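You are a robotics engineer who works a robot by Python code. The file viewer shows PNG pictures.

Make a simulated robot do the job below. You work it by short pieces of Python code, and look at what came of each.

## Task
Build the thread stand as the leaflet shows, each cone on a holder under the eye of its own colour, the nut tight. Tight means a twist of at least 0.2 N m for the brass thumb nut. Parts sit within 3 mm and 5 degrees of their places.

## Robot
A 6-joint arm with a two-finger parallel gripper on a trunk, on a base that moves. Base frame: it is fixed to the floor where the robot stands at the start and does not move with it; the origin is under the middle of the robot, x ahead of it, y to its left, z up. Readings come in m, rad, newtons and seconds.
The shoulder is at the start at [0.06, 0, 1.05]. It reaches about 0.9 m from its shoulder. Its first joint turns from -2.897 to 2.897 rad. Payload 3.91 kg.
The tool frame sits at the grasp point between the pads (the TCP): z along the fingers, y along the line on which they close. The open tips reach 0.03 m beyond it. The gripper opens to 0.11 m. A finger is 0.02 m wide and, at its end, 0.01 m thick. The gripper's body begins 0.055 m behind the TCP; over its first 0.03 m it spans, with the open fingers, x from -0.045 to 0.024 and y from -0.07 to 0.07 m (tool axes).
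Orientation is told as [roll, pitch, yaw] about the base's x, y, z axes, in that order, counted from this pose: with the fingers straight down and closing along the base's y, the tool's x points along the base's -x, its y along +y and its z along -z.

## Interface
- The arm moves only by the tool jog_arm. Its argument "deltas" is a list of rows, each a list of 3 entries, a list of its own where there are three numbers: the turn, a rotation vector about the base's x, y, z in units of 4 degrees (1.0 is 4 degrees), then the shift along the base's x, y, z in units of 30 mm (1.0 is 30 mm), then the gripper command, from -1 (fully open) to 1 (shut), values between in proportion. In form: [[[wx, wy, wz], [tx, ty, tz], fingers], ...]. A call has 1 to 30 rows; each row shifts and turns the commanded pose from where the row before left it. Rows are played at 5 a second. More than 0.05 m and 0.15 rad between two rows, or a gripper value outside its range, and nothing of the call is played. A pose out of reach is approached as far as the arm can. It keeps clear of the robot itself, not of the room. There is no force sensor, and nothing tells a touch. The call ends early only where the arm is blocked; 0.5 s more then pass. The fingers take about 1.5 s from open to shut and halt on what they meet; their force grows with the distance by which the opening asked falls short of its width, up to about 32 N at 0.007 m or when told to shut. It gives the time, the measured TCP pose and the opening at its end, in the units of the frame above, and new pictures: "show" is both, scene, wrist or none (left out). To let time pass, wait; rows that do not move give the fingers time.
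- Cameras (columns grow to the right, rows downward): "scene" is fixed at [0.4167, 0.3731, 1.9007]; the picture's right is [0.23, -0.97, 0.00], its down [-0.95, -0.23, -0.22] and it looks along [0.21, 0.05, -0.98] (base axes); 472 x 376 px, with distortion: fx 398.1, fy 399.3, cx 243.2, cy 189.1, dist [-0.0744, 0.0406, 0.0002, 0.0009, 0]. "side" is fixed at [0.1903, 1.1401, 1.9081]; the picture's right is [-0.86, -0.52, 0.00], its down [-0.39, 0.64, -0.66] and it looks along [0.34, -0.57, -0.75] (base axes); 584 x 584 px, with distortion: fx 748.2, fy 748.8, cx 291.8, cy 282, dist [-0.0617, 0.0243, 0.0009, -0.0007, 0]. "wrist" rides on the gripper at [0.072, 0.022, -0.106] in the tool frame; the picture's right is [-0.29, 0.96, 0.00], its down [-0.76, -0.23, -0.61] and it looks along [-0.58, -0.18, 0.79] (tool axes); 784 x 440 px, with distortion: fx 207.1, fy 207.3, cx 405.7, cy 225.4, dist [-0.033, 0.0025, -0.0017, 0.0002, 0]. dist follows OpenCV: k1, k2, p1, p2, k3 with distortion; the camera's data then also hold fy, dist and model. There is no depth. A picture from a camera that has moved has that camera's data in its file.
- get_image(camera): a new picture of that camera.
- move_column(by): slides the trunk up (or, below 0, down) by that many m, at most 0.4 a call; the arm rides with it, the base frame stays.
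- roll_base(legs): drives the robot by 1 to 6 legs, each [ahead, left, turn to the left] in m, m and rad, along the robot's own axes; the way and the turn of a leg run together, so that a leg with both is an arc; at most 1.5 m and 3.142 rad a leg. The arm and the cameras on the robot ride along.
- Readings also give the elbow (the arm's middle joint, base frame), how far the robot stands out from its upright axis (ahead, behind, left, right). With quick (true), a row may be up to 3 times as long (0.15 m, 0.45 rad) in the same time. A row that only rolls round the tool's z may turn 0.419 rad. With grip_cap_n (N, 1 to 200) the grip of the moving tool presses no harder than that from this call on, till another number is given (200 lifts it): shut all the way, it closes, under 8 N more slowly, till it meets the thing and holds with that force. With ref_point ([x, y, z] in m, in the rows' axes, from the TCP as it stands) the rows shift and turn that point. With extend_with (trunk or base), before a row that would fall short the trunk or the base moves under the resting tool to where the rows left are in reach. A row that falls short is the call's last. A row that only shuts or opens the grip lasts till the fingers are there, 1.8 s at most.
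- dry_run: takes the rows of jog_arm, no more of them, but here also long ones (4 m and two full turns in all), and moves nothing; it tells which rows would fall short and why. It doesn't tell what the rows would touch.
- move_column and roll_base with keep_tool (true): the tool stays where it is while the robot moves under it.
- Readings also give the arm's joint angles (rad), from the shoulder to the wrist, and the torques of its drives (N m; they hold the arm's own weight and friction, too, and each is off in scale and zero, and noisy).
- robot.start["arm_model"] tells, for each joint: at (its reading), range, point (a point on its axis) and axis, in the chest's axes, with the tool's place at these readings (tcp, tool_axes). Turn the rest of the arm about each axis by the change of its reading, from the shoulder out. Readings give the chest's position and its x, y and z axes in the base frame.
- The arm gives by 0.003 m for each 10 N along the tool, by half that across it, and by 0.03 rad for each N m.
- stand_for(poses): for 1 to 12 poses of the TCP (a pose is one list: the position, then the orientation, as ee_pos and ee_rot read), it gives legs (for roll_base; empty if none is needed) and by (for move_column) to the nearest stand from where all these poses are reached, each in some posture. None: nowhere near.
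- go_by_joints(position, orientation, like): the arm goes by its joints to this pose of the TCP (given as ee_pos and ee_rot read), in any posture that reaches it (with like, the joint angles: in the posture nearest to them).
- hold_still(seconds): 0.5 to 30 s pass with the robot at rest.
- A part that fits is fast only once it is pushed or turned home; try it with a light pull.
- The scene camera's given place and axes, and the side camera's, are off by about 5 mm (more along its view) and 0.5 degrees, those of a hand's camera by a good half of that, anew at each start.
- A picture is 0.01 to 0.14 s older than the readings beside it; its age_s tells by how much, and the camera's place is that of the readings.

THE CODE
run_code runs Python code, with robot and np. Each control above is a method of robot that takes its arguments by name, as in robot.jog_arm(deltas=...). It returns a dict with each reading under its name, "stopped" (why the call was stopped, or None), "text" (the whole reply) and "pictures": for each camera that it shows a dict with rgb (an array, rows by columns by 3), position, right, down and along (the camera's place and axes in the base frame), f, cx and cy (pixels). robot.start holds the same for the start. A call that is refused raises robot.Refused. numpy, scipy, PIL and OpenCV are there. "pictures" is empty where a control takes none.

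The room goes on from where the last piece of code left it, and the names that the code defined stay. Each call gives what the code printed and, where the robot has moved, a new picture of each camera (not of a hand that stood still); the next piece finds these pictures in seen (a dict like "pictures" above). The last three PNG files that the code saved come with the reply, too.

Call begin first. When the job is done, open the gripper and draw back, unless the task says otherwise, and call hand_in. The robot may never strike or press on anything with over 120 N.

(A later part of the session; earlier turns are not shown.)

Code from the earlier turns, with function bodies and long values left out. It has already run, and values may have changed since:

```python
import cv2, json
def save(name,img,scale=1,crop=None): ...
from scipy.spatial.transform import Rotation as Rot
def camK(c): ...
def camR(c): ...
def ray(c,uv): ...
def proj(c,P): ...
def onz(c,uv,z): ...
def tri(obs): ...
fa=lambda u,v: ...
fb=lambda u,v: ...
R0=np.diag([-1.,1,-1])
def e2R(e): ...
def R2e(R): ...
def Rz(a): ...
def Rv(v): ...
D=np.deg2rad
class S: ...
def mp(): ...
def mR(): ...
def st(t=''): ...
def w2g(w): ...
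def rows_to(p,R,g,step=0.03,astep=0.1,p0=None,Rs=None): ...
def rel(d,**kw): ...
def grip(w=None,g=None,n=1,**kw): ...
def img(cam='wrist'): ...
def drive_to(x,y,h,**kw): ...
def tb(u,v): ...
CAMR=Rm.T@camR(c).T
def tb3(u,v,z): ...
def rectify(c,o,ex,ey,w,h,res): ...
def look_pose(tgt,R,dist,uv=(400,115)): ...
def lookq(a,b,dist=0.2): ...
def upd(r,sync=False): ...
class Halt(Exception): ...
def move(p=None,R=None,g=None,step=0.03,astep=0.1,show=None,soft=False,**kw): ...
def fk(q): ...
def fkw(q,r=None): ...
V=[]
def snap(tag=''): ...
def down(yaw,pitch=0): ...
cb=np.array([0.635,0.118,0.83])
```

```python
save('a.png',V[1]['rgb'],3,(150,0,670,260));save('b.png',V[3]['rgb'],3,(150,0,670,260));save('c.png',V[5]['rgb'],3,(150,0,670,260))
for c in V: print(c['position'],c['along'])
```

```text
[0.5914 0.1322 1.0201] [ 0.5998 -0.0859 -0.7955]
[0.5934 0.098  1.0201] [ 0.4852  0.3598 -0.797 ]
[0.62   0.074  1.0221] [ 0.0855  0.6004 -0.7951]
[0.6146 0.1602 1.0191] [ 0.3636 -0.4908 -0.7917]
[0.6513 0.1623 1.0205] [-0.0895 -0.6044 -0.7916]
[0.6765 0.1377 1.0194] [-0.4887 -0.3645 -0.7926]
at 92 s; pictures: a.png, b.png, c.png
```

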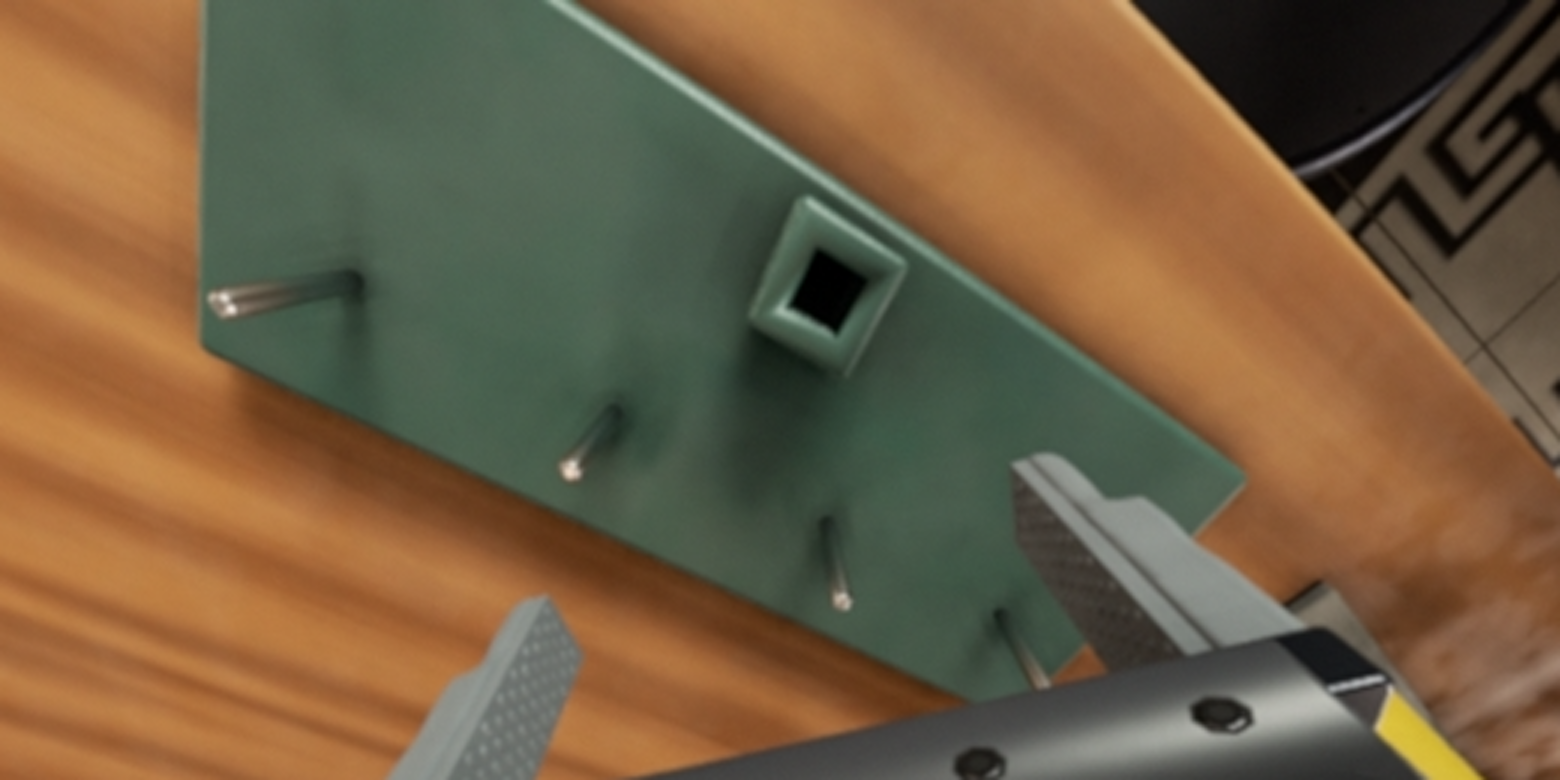

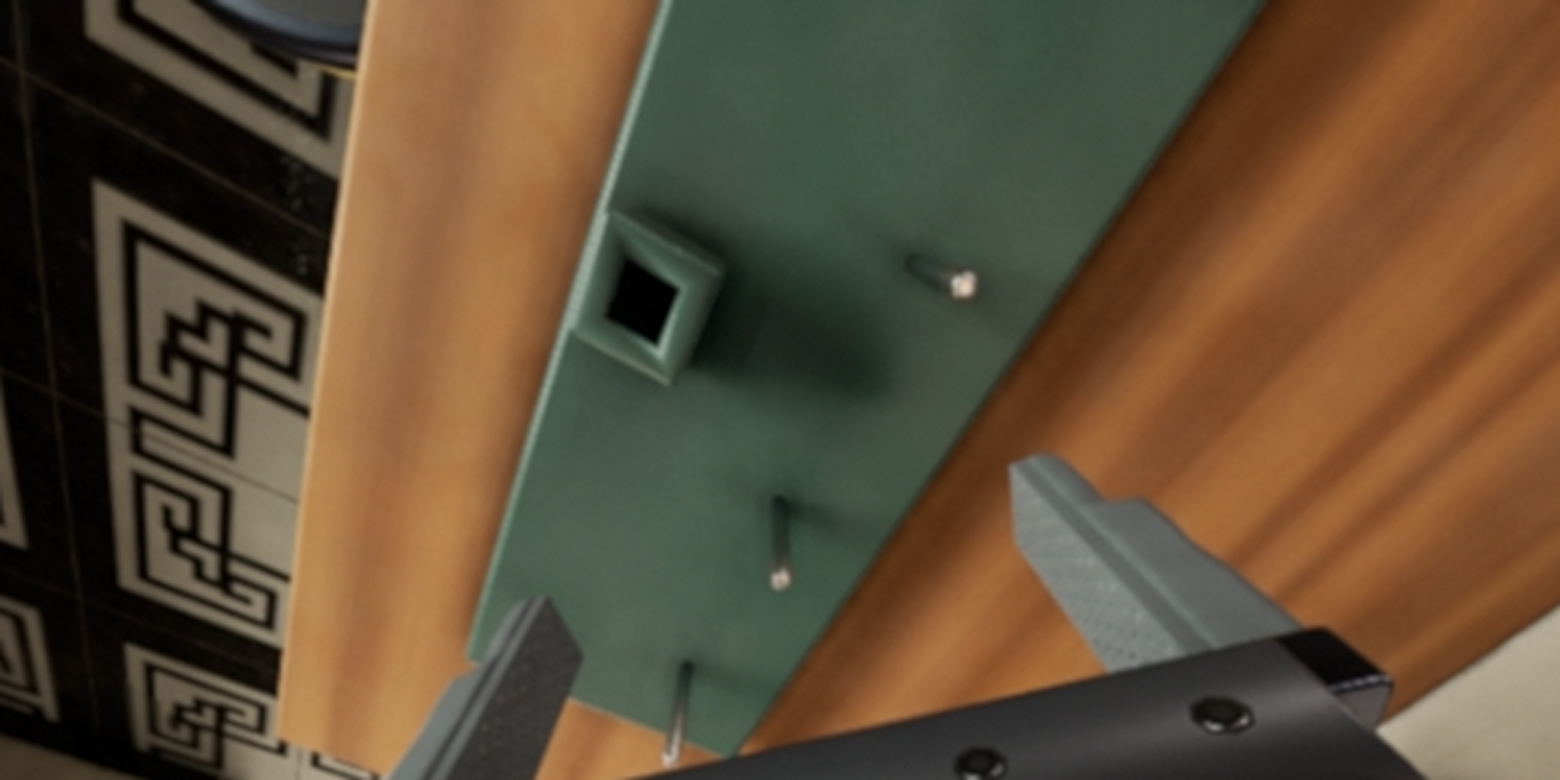

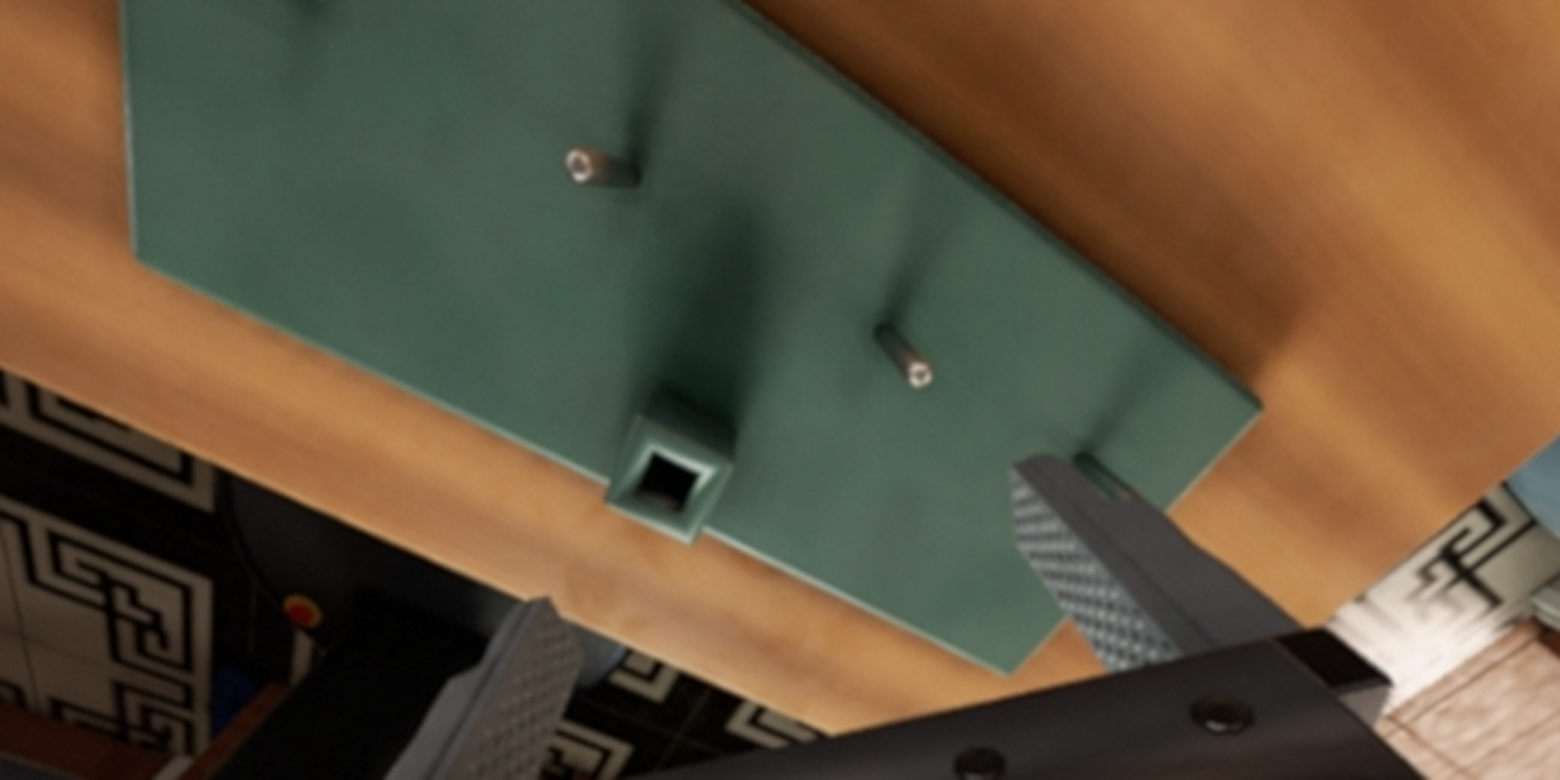

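```python
from scipy.optimize import least_squares
f3=lambda u,v:((u+.5)/3-.5+150,(v+.5)/3-.5)
OBS=[]
def add(i,d,f=f3):
    for k,uv in d.items(): OBS.append((i,k,f(*uv)))
add(0,dict(p1=(1299,387),p2=(958,479),p3=(663,562),p4=(415,631),NR=(229,351),FR=(452,660),FL=(1297,436),sNR=(656,200),sNL=(776,151),sFL=(811,293),sFR=(699,331)))
add(1,dict(p4=(222,301),p3=(571,467),p2=(842,599),FR=(202,345),NL=(1246,480),sNR=(806,195),sNL=(907,264),sFL=(846,377),sFR=(749,317)))
add(2,dict(p3=(568,318),p2=(696,615),sFR=(798,345),sNR=(912,308),sNL=(930,424),sFL=(827,455)))
add(3,dict(p2=(963,284),p3=(780,578),p4=(669,757),sNL=(611,210),sFL=(724,268),sFR=(668,385),sNR=(571,331),NR=(468,657),FR=(735,757)))
add(4,dict(p2=(806,119),p3=(881,508),sNL=(552,359),sFL=(660,322),sFR=(689,433),sNR=(595,463),NR=(735,745),FR=(1008,686)))
add(5,dict(p2=(580,165),p3=(919,373),NL=(135,259),NR=(1008,675),FR=(1263,405),sFL=(640,415),sFR=(735,463),sNR=(692,543),sNL=(606,501)))
for k in sorted(set(o[1] for o in OBS)):
    ob=[(V[i],uv) for i,kk,uv in OBS if kk==k]
    if len(ob)>1: print(k,*tri(ob))
rel([0,0,0.05])
tg=np.array([0.63,0.118,0.84])
for yaw,pit,dist in [(-90,35,0.23),(0,-30,0.24),(0,28,0.24),(80,35,0.23)]:
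    R=down(0.15+D(yaw),D(pit)); p=look_pose(tg,R,dist,(400,115))
    print(p); assert p[2]>0.92
    move(p,R,astep=0.14); c=snap('tilt'); st()
save('a.png',np.vstack([V[6]['rgb'][:260,150:670],V[7]['rgb'][:260,150:670]]),3)
save('b.png',np.vstack([V[8]['rgb'][:260,150:670],V[9]['rgb'][:260,150:670]]),3)
```

```text
FR [ 0.7398 -0.041   0.7827] [0.0007, 0.0007, 0.0015, 0.0004, 0.0016]
NL [0.5496 0.2924 0.79  ] [0.0002, 0.0002]
NR [ 0.6016 -0.0589  0.7859] [0.0008, 0.0009, 0.0003, 0.0016]
p2 [0.6592 0.1754 0.8495] [0.0007, 0.0005, 0.0011, 0.0009, 0.0014, 0.0014]
p3 [0.6721 0.0879 0.8494] [0.0006, 0.0008, 0.0006, 0.0005, 0.0008, 0.0015]
p4 [ 0.6855 -0.0001  0.8478] [0.0001, 0.0001, 0.0001]
sFL [0.6124 0.1404 0.818 ] [0.0012, 0.0008, 0.0022, 0.0017, 0.0036, 0.0027]
sFR [0.6165 0.1075 0.8184] [0.0011, 0.0008, 0.0006, 0.0005, 0.0011, 0.0017]
sNL [0.5801 0.135  0.8183] [0.0011, 0.0005, 0.0029, 0.0021, 0.0016, 0.0016]
sNR [0.5847 0.103  0.8186] [0.0008, 0.0008, 0.0022, 0.0018, 0.0004, 0.001]
[0.6206 0.1541 0.9603]
 t 94.8 pos [0.6195 0.1535 0.9616] rot [ 0.002 -0.61  -1.416] w 0.1101 | err mm [-1.1 -0.6  1.3] deg [ 0.06 -0.09  0.34]
   q [ 0.136  0.644  0.     1.585 -0.763  0.958  1.88 ] tau [ -1.66 -15.81   0.87  -5.16  -0.69   0.35  -0.03] base [0.0987, 0.2666, 0.13] chestz 1.051
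[0.7264 0.1294 0.9337]
 t 98.1 pos [0.7273 0.127  0.934 ] rot [0.003 0.525 0.155] w 0.1101 | err mm [ 0.9 -2.4  0.3] deg [0.13 0.1  0.2 ]
   q [ 0.321  1.344  0.     0.284 -0.185  2.005 -0.38 ] tau [ -0.68 -26.56   0.86  -5.85  -0.21   0.67  -0.02] base [0.0987, 0.2666, 0.13] chestz 1.0492
[0.6027 0.1107 0.9719]
 t 100.1 pos [0.6009 0.1091 0.9725] rot [ 0.    -0.492  0.151] w 0.1101 | err mm [-1.8 -1.6  0.6] deg [ 0.03 -0.19  0.06]
   q [ 0.6    0.487  0.     1.756  0.546  0.555 -1.04 ] tau [ -1.45 -13.09   0.8   -5.31   0.08  -0.15  -0.03] base [0.0987, 0.2666, 0.13] chestz 1.0502
[0.633  0.0808 0.9603]
 t 102.8 pos [0.633  0.0781 0.9594] rot [-0.002 -0.615  1.554] w 0.1101 | err mm [ 0.  -2.7 -0.9] deg [ 0.23 -0.1   0.38]
   q [ 0.712  0.922  0.     1.077  0.511  1.51  -2.264] tau [ -1.01 -21.24   0.82  -5.32   0.35   0.44  -0.1 ] base [0.0987, 0.2666, 0.13] chestz 1.0503
at 103 s; pictures: scene, wrist, side, a.png, b.png
```

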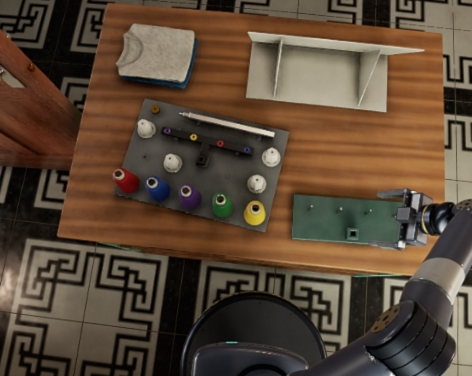

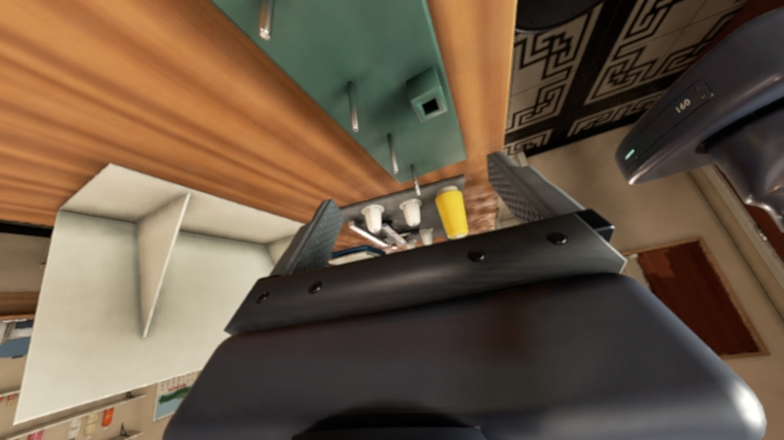

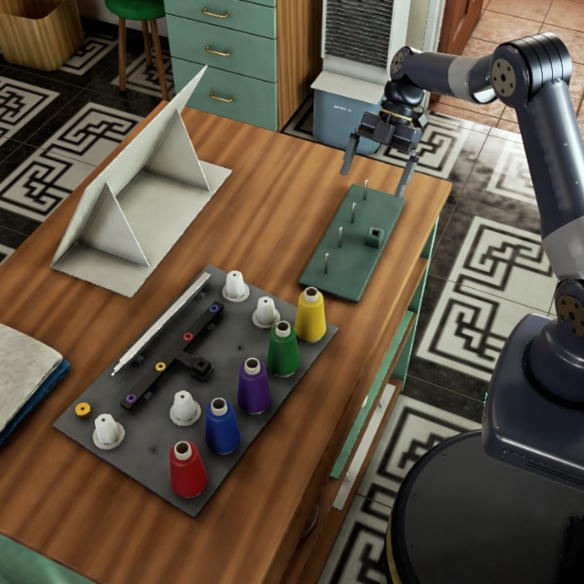

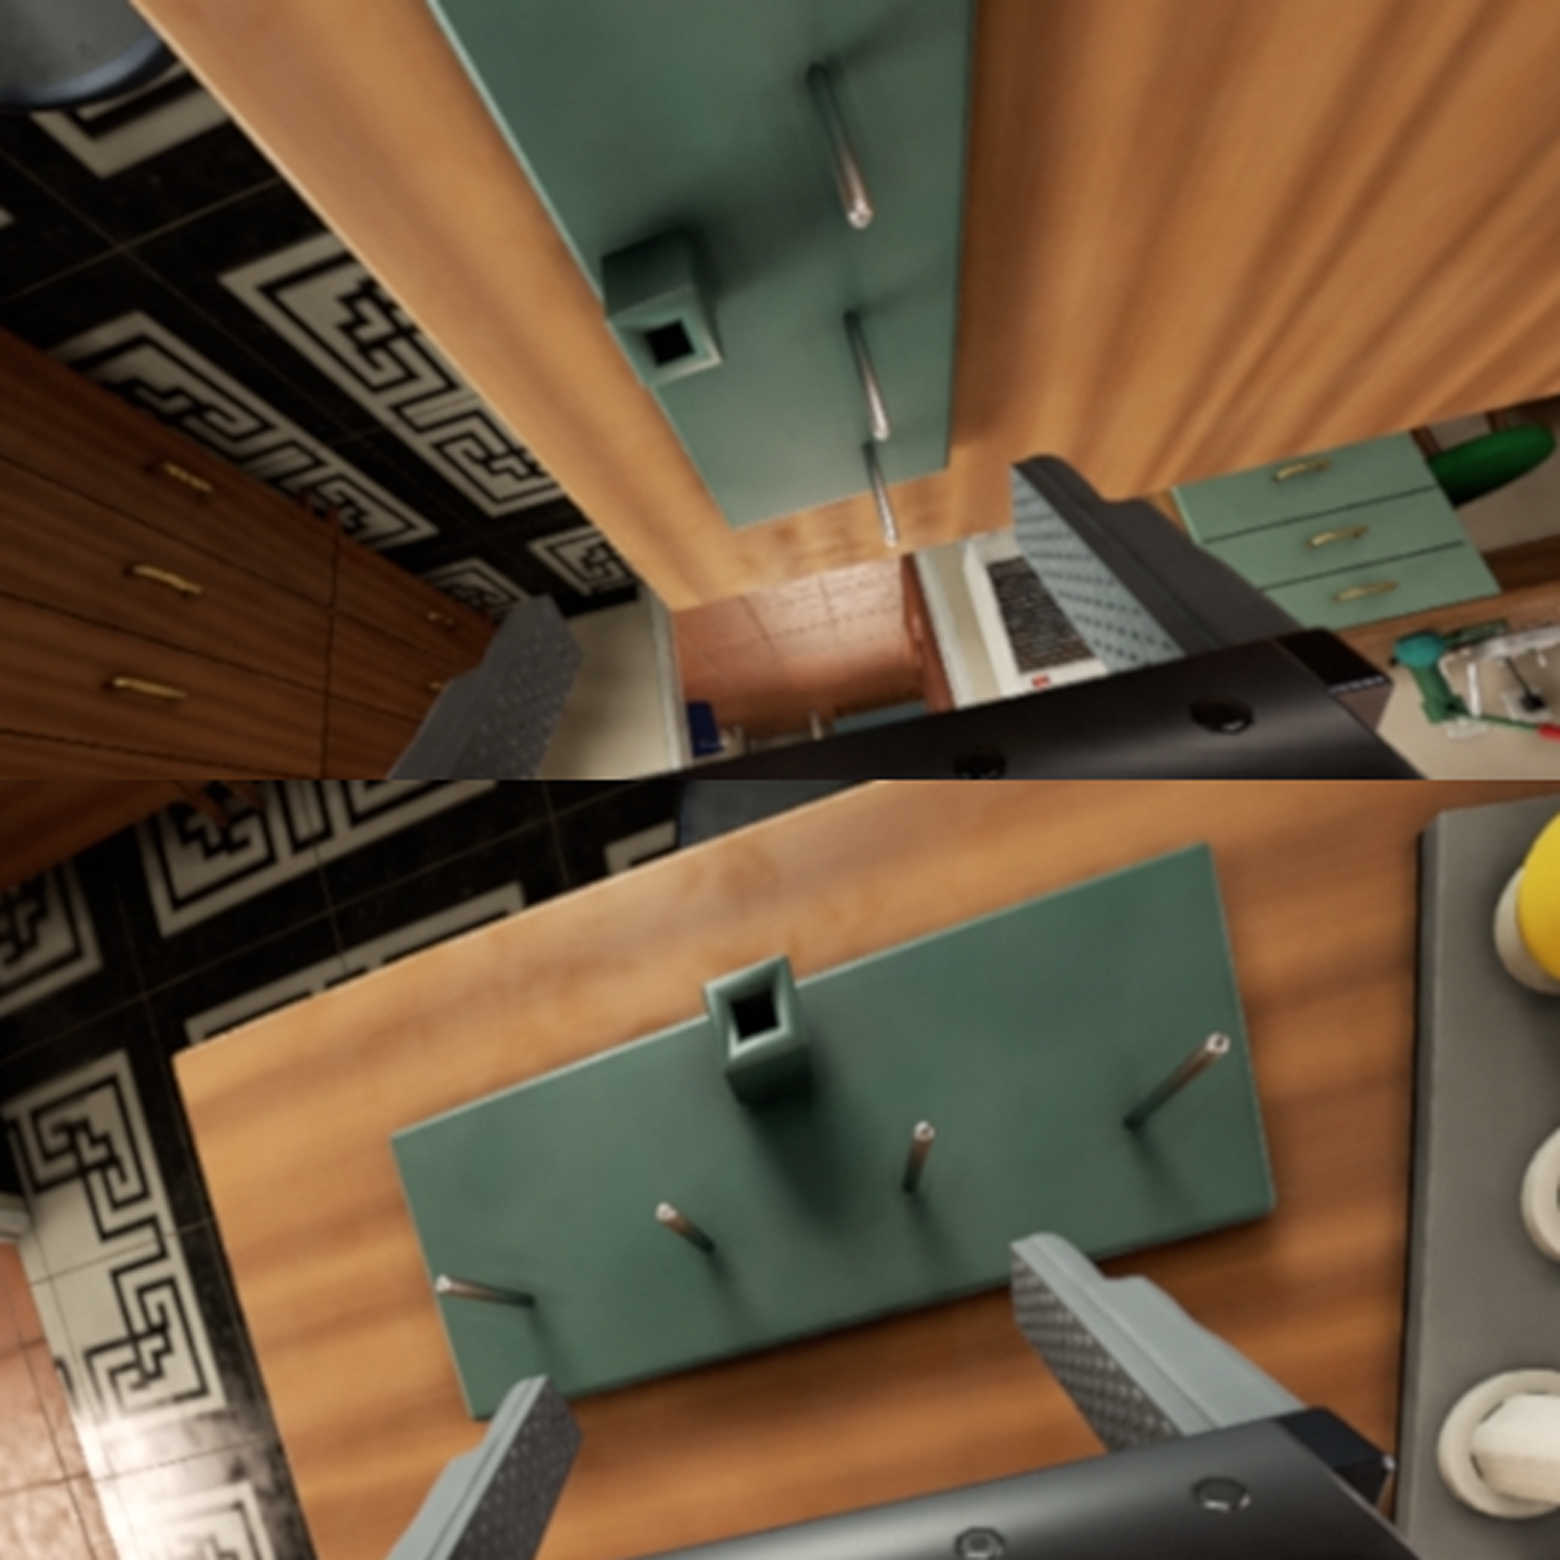

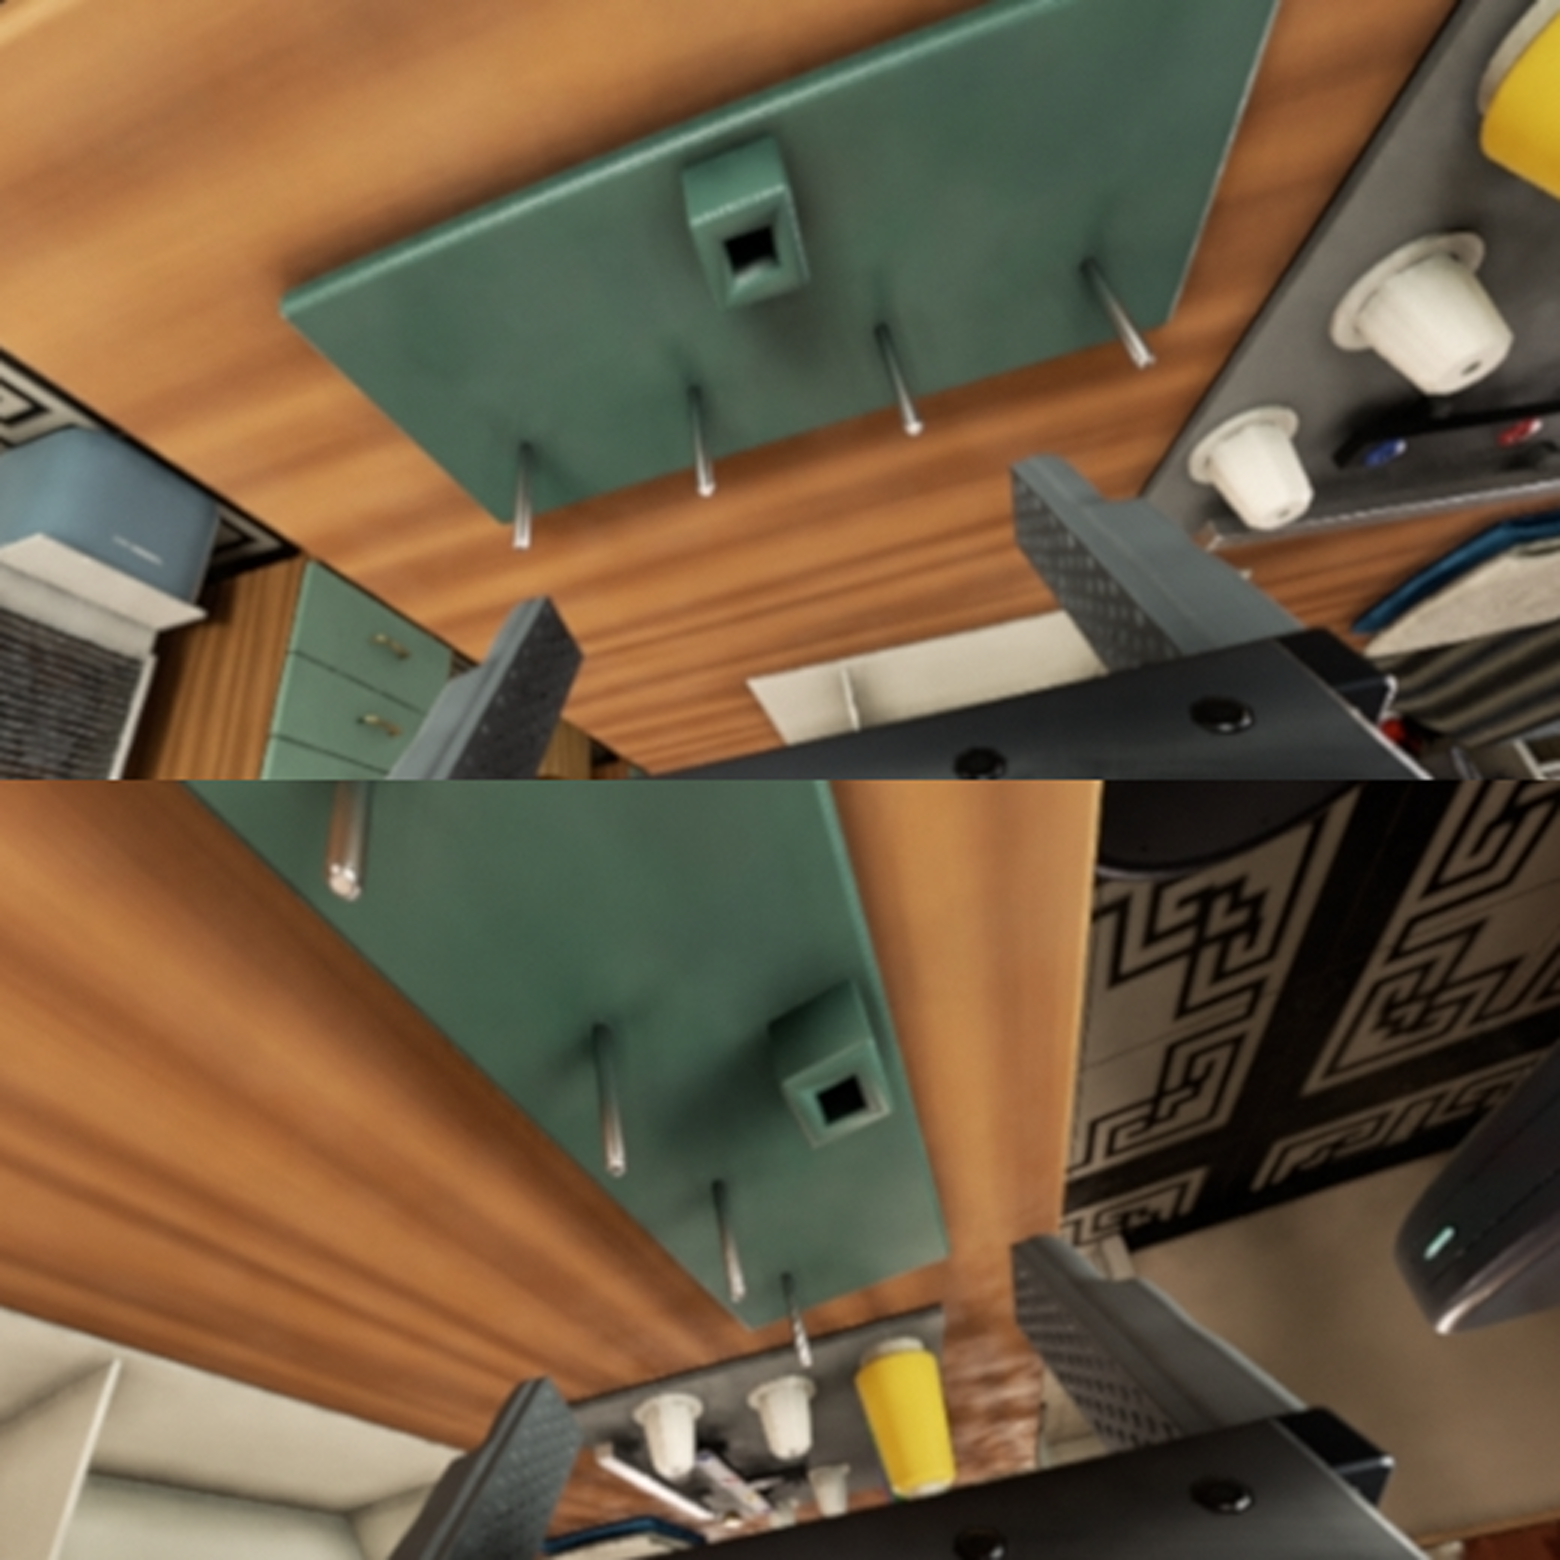

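```python
f3b=lambda u,v:f3(u,v-780)
add(6,dict(p2=(860,215),p3=(880,433),p4=(892,541),NR=(735,528),FR=(948,466),sNL=(606,319),sFR=(721,362),sNR=(648,386)))
add(7,dict(p1=(1217,1044),p2=(924,1132),p3=(665,1213),p4=(443,1284),NL=(1208,843),NR=(391,1138),sNL=(786,956),sNR=(704,984)),f3b)
add(8,dict(p1=(1144,359),p2=(913,428),p3=(706,489),p4=(521,543),FR=(503,523),FL=(1170,320),sFL=(807,281),sFR=(728,309)))
add(9,dict(p4=(344,884),p3=(617,1167),p2=(738,1295),p1=(805,1361),NL=(947,1254),FL=(752,1329),sNL=(889,1114),sFL=(816,1145)),f3b)
CP0=np.array([0.072,0.022,-0.106])
# nominal mount rotation: mean over views
CR0=Rot.from_matrix([c['mR'].T@camR(c).T for c in V]).mean().as_matrix()
print(CR0, np.mean([c['mR'].T@(c['position']-c['mp']) for c in V],0))
CP0=np.mean([c['mR'].T@(c['position']-c['mp']) for c in V],0)
def toolpose_from_cam(c):
    R=camR(c).T@CR0.T; return np.array(c['position'])-R@CP0,R
def mkcam(c,p,R,he):
    d={k:c[k] for k in ['f','fy','cx','cy','dist','rgb']}
    Rc=R@Rv(he[3:])@CR0; d['position']=p+R@(CP0+he[:3]); d['right'],d['down'],d['along']=Rc.T
    return d
def fproj(c,P):
    Q=(np.atleast_2d(P)-c['position'])@np.array([c['right'],c['down'],c['along']]).T
    x=Q[:,0]/Q[:,2];y=Q[:,1]/Q[:,2];r2=x*x+y*y;k1,k2,p1,p2,k3=c['dist']
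    f=1+k1*r2+k2*r2*r2+k3*r2**3
    return np.stack([(x*f+2*p1*x*y+p2*(r2+2*x*x))*c['f']+c['cx'],(y*f+p1*(r2+2*y*y)+2*p2*x*y)*c['fy']+c['cy']],1)
def avgpose(c):
    p1,R1=toolpose_from_cam(c)
    return (p1+c['mp'])/2, Rot.from_matrix([R1,c['mR']]).mean().as_matrix()
def BA(obs,src=avgpose,he0=np.zeros(6),hs=(0.003,0.005),ps=(0.0004,0.002),pix=0.5):
    names=sorted(k for k in set(o[1] for o in obs) if sum(o[1]==k for o in obs)>1); vs=sorted(set(o[0] for o in obs))
    X0=[tri([(V[i],uv) for i,kk,uv in obs if kk==k])[0] for k in names]
    base={i:src(V[i]) for i in vs}
    byv={i:([names.index(k) for j,k,uv in obs if j==i and k in names],np.array([uv for j,k,uv in obs if j==i and k in names])) for i in vs}
    def unpack(x): return x[:6],x[6:6+6*len(vs)].reshape(-1,6),x[6+6*len(vs):].reshape(-1,3)
    def res(x):
        he,dv,X=unpack(x); r=[]
        for n,i in enumerate(vs):
            p,R=base[i]; cc=mkcam(V[i],p+dv[n,:3],Rv(dv[n,3:])@R,he)
            r.append(((fproj(cc,X[byv[i][0]])-byv[i][1])/pix).ravel())
        r+= [(dv[:,:3]/ps[0]).ravel(),(dv[:,3:]/ps[1]).ravel(),(he[:3]-he0[:3])/hs[0],(he[3:]-he0[3:])/hs[1]]
        return np.concatenate(r)
    sol=least_squares(res,np.concatenate([he0,np.zeros(6*len(vs)),np.ravel(X0)]),loss='soft_l1',f_scale=2,x_scale=0.001)
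    he,dv,X=unpack(sol.x); cov=np.linalg.inv(sol.jac.T@sol.jac)
    n=sum(len(b[0]) for b in byv.values())*2
    print('cost',round(sol.cost,1),'rms px',np.sqrt(np.mean(sol.fun[:n]**2))*pix,'he',he*1000,'sd',np.sqrt(np.diag(cov))[:6]*1000,'dv rms',np.sqrt((dv**2).mean(0))*1000)
    return he,dict(zip(names,X)),dict(zip(vs,dv))
for src in [toolpose_from_cam,lambda c:(c['mp'],c['mR']),lambda c:(c['cp'],c['cR']),avgpose]:
    he,PB,dv=BA(OBS,src)
for k,v in PB.items(): print(k,v)
c0=mkcam(V[0],np.zeros(3),np.eye(3),he)
for uv in [(1011,467),(1015,540),(547,597),(583,655)]:
    print(onz(c0,f3(*uv),0.03), onz(mkcam(V[0],np.zeros(3),np.eye(3),he*0),f3(*uv),0.03))
```

```text
[[-0.2905 -0.7598 -0.5816]
 [ 0.9569 -0.2305 -0.1768]
 [ 0.0003 -0.6079  0.794 ]] [ 0.0721  0.022  -0.1063]
cost 82.4 rms px 0.5342719918725493 he [-3.303  -2.6653 -2.7036  2.0672 -2.4758 -0.5766] sd [0.5022 0.3862 1.5966 1.4936 1.8884 3.3241] dv rms [0.3284 0.2308 0.3519 0.7349 0.7218 1.0601]
cost 75.6 rms px 0.5241497204218077 he [-3.8844 -3.3383  0.34    1.2931 -3.4303 -3.0344] sd [0.4873 0.3789 1.5139 1.511  1.887  3.4248] dv rms [0.156  0.1592 0.2689 0.725  0.6592 0.9661]
cost 91.5 rms px 0.5371586206605438 he [-5.5669 -4.0566  2.7796  0.3364 -2.3295 -2.9727] sd [0.5031 0.3832 1.5936 1.5241 1.912  3.4676] dv rms [0.3731 0.4722 0.3034 0.7352 0.871  1.9659]
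cost 76.6 rms px 0.527432299893077 he [-3.6018 -2.9995 -1.1847  1.6564 -2.9325 -1.8185] sd [0.4912 0.3794 1.534  1.4948 1.8834 3.3552] dv rms [0.2238 0.1111 0.3028 0.6328 0.6676 0.9417]
FL [0.6784 0.2949 0.8133]
FR [ 0.7275 -0.0228  0.8122]
NL [0.5578 0.2759 0.8134]
NR [ 0.6054 -0.04    0.8136]
p1 [0.6444 0.247  0.869 ]
p2 [0.6563 0.1688 0.8697]
p3 [0.6679 0.0908 0.8698]
p4 [0.6796 0.0125 0.8696]
sFL [0.6143 0.1374 0.8417]
sFR [0.6184 0.1083 0.8424]
sNL [0.5862 0.1326 0.8423]
sNR [0.5903 0.1042 0.8427]
[0.008  0.0572 0.03  ] [0.0125 0.0599 0.03  ]
[-0.0103  0.057   0.03  ] [-0.0056  0.0597  0.03  ]
[ 0.008  -0.0583  0.03  ] [ 0.0128 -0.0544  0.03  ]
[-0.0111 -0.0579  0.03  ] [-0.0061 -0.0539  0.03  ]
at 103 s; pictures: none, as the robot has not moved
```

```python
move([0.76,0.12,0.96],down(0.15),astep=0.14)
FV=[]
for w in [0.11,0.07,0.035,0.0]:
    grip(w); c=snap('finger'); FV.append(c); print(S.r['width'])
grip(0.11)
ims=[cv2.resize(c['rgb'][130:260,280:560],None,fx=5,fy=5,interpolation=cv2.INTER_CUBIC) for c in FV]
save('a.png',np.vstack(ims[:2]));save('b.png',np.vstack(ims[2:]))
```

```text
0.1101
0.0701
0.0349
0.0003
at 111 s; pictures: scene, wrist, side, a.png, b.png
```

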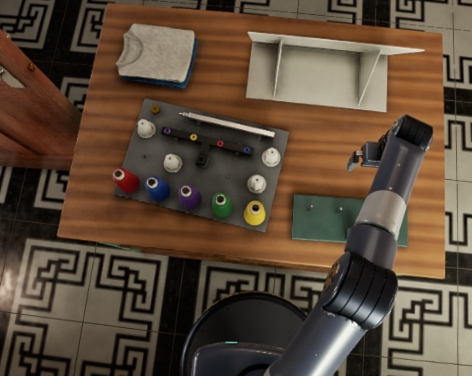

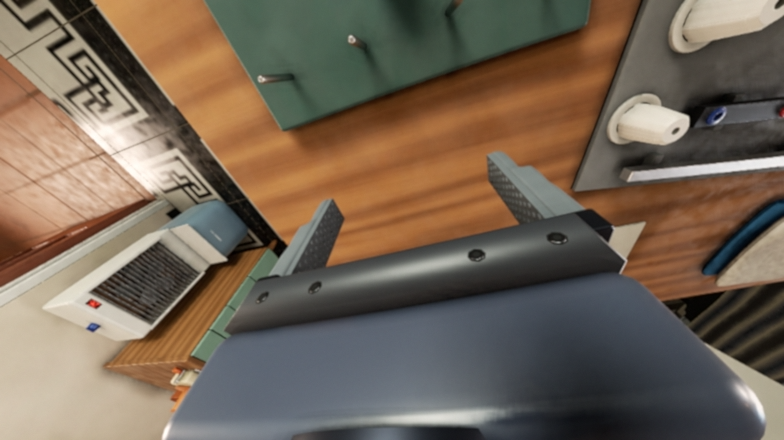

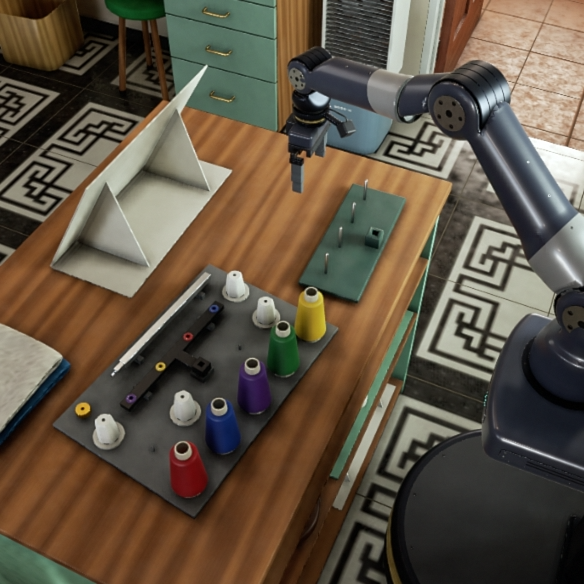

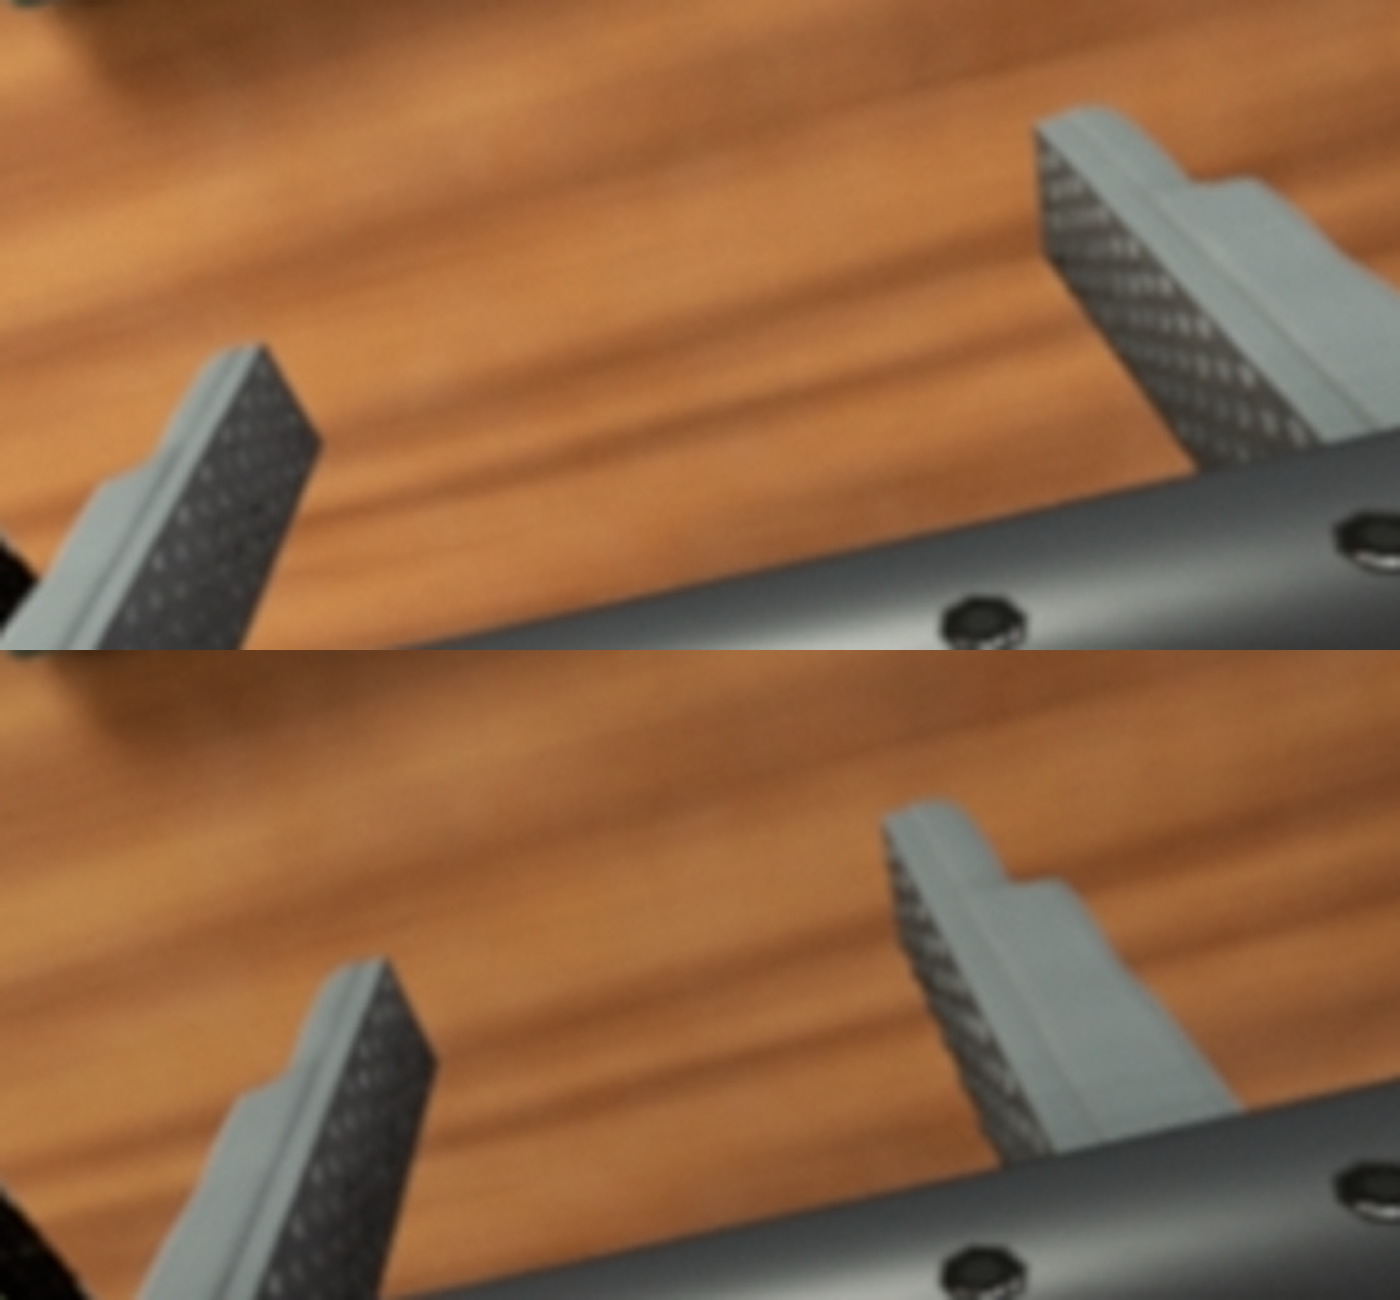

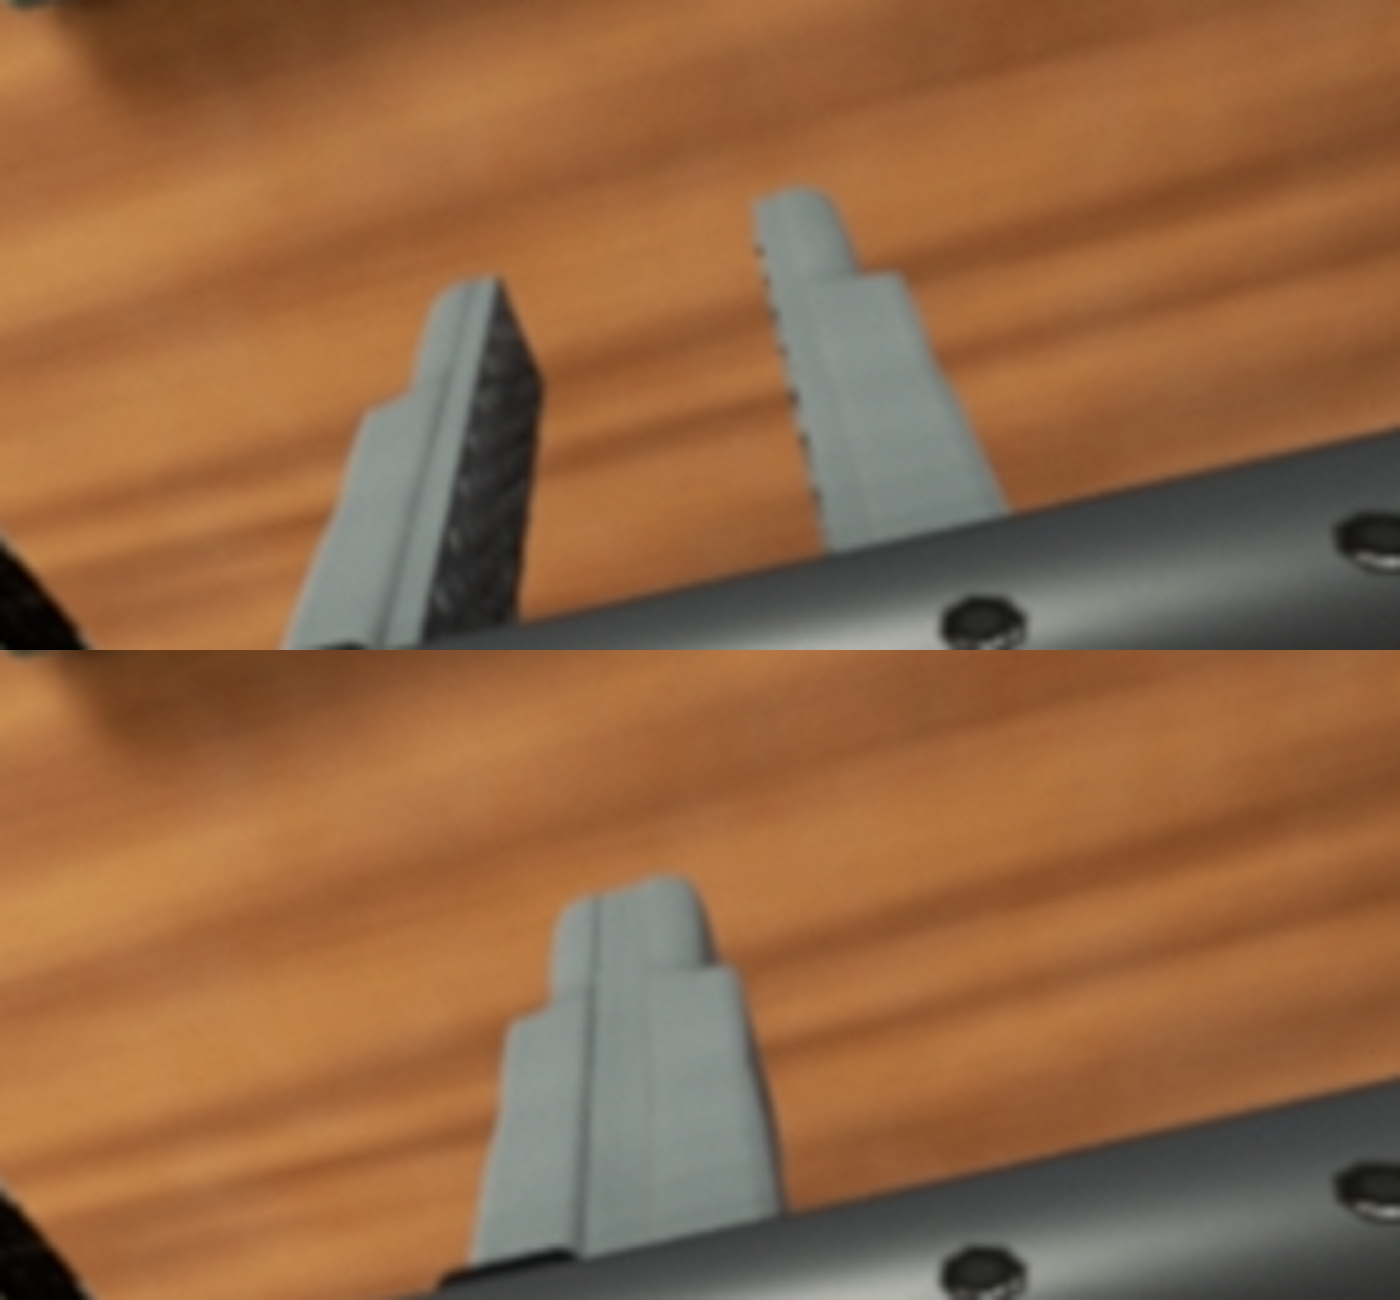

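```python
f5=lambda u,v:((u+.5)/5-.5+280,(v+.5)/5-.5+130)
FO=[(1,0.05505,(1033,127)),(-1,0.05505,(1044,254)),(1,-0.05505,(264,343)),(-1,-0.05505,(324,442)),
(1,0.03505,(881,168)),(1,-0.03505,(386,306)),(-1,-0.03505,(438,411)),(1,0.01745,(752,203)),(1,-0.01745,(499,275)),(-1,-0.01745,(544,384)),(1,0,(620,238))]
FUV=np.array([f5(*o[2]) for o in FO])
def BA(obs,src=avgpose,he0=np.zeros(6),hs=(0.003,0.005),ps=(0.0004,0.002),pix=0.5):
    names=sorted(k for k in set(o[1] for o in obs) if sum(o[1]==k for o in obs)>1); vs=sorted(set(o[0] for o in obs))
    X0=[tri([(V[i],uv) for i,kk,uv in obs if kk==k])[0] for k in names]
    base={i:src(V[i]) for i in vs}
    byv={i:([names.index(k) for j,k,uv in obs if j==i and k in names],np.array([uv for j,k,uv in obs if j==i and k in names])) for i in vs}
    def unpack(x): return x[:6],x[6:9],x[9:9+6*len(vs)].reshape(-1,6),x[9+6*len(vs):].reshape(-1,3)
    def res(x):
        he,fp,dv,X=unpack(x); r=[]
        for n,i in enumerate(vs):
            p,R=base[i]; cc=mkcam(V[i],p+dv[n,:3],Rv(dv[n,3:])@R,he)
            r.append(((fproj(cc,X[byv[i][0]])-byv[i][1])/pix).ravel())
        c0=mkcam(V[0],np.zeros(3),np.eye(3),he)
        r.append(((fproj(c0,np.array([[o[0]*fp[0],o[1]+np.sign(o[1])*fp[2],fp[1]] for o in FO]))-FUV)/0.3).ravel())
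        r+= [(dv[:,:3]/ps[0]).ravel(),(dv[:,3:]/ps[1]).ravel(),(he[:3]-he0[:3])/hs[0],(he[3:]-he0[3:])/hs[1]]
        return np.concatenate(r)
    sol=least_squares(res,np.concatenate([he0,[0.009,0.03,0],np.zeros(6*len(vs)),np.ravel(X0)]),loss='soft_l1',f_scale=2,x_scale=0.001)
    he,fp,dv,X=unpack(sol.x); cov=np.linalg.inv(sol.jac.T@sol.jac)
    n=sum(len(b[0]) for b in byv.values())*2
    print('cost',round(sol.cost,1),'rms px',np.sqrt(np.mean(sol.fun[:n]**2))*pix,'he',he*1000,'fp',fp*1000,'sd',np.sqrt(np.diag(cov))[:9]*1000,'dv rms',np.sqrt((dv**2).mean(0))*1000,'fres',np.abs(sol.fun[n:n+22]).max()*.3)
    return he,dict(zip(names,X)),dict(zip(vs,dv))
for src in [toolpose_from_cam,lambda c:(c['mp'],c['mR']),avgpose]:
    he,PB,dv=BA(OBS,src)
for k,v in PB.items(): print(k,v)
for c in V: 
    p1,R1=toolpose_from_cam(c); print((p1-c['mp'])*1000,Rot.from_matrix(R1@c['mR'].T).as_rotvec()*1000, (fkw(c['q'],c['rd'])[0]-c['mp'])*1000)
```

```text
cost 88.1 rms px 0.5327376021417329 he [-3.7794 -2.8382 -1.3106  2.1443 -1.8784 -0.5053] fp [ 9.5892 27.4138  1.1612] sd [0.3819 0.2907 1.2765 1.4465 1.8208 1.6996 0.086  1.0828 0.1522] dv rms [0.3641 0.2189 0.373  0.7017 0.7685 1.0861] fres 0.5232084826394612
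cost 80.5 rms px 0.5255805183042551 he [-3.8663 -3.0809 -0.0063  1.7161 -3.4608 -1.6427] fp [ 9.5542 27.9929  0.9775] sd [0.3755 0.2924 1.2328 1.4648 1.8177 1.7086 0.0858 1.0303 0.1478] dv rms [0.1907 0.1486 0.261  0.7719 0.7167 0.9716] fres 0.5578367898616534
cost 81.4 rms px 0.5272029355468311 he [-3.8232 -2.9636 -0.6626  1.8873 -2.6601 -1.065 ] fp [ 9.5716 27.7029  1.0696] sd [0.3768 0.2899 1.2424 1.4466 1.8128 1.6992 0.0857 1.0432 0.1489] dv rms [0.2387 0.106  0.3033 0.6257 0.7006 0.9533] fres 0.5390628883013733
FL [0.6784 0.2944 0.8133]
FR [ 0.7272 -0.0225  0.8123]
NL [0.5582 0.2754 0.8135]
NR [ 0.6054 -0.0396  0.8137]
p1 [0.6445 0.2466 0.8689]
p2 [0.6563 0.1686 0.8697]
p3 [0.6678 0.0908 0.8698]
p4 [0.6795 0.0128 0.8695]
sFL [0.6144 0.1374 0.8417]
sFR [0.6184 0.1084 0.8425]
sNL [0.5864 0.1326 0.8424]
sNR [0.5905 0.1043 0.8428]
[-0.2688 -0.2579 -0.5632] [ 3.538   0.6748 -1.3137] [-1.0652 -1.0796  1.4974]
[ 0.4938  0.2934 -1.0411] [-0.0535  0.5405  0.7934] [-1.0895 -0.7608  1.5822]
[-0.0786  0.4089  0.1873] [-1.8407  0.0667  0.6793] [-0.9141 -0.1543  0.7524]
[ 0.111   0.255  -0.6953] [ 1.7425  2.6847 -0.2425] [-1.0875 -0.0242  1.5971]
[-0.0419  0.9484 -0.0772] [ 1.0717 -0.0086 -1.0379] [-1.4088 -0.1849  1.4481]
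[-0.4679 -0.2291 -0.204 ] [-3.5191  0.5745  1.833 ] [-0.3561 -0.1516  1.9293]
[-1.005  -0.0671  0.1159] [-1.3461  1.2724 -3.1387] [-1.0734 -0.4656  1.16  ]
[0.6443 0.3566 0.549 ] [ 0.8147 -0.8853  0.7365] [-0.9099  0.2631 -1.0033]
[-0.7345  0.693   0.5083] [-2.5918 -1.8681  0.2146] [-0.5904 -0.1342  0.0015]
[-0.2472 -0.4771  0.492 ] [-0.1838  0.2496 -1.6682] [ 0.7066 -0.666   0.0725]
[ 0.2704 -1.3233 -0.5179] [1.9207 1.479  0.1457] [ 0.3287 -1.1974 -0.4787]
[-0.8719  0.6104 -1.1615] [2.3486 1.0363 1.5418] [-0.3126  0.5102  0.1216]
[-0.9064  0.605  -1.2549] [0.3602 1.9938 1.4883] [-0.6165  0.7361  0.3446]
[-0.8843  0.7203 -1.2414] [ 1.246  -0.0405  1.5557] [-0.4713 -0.0974  0.1213]
at 111 s; pictures: none, as the robot has not moved
```

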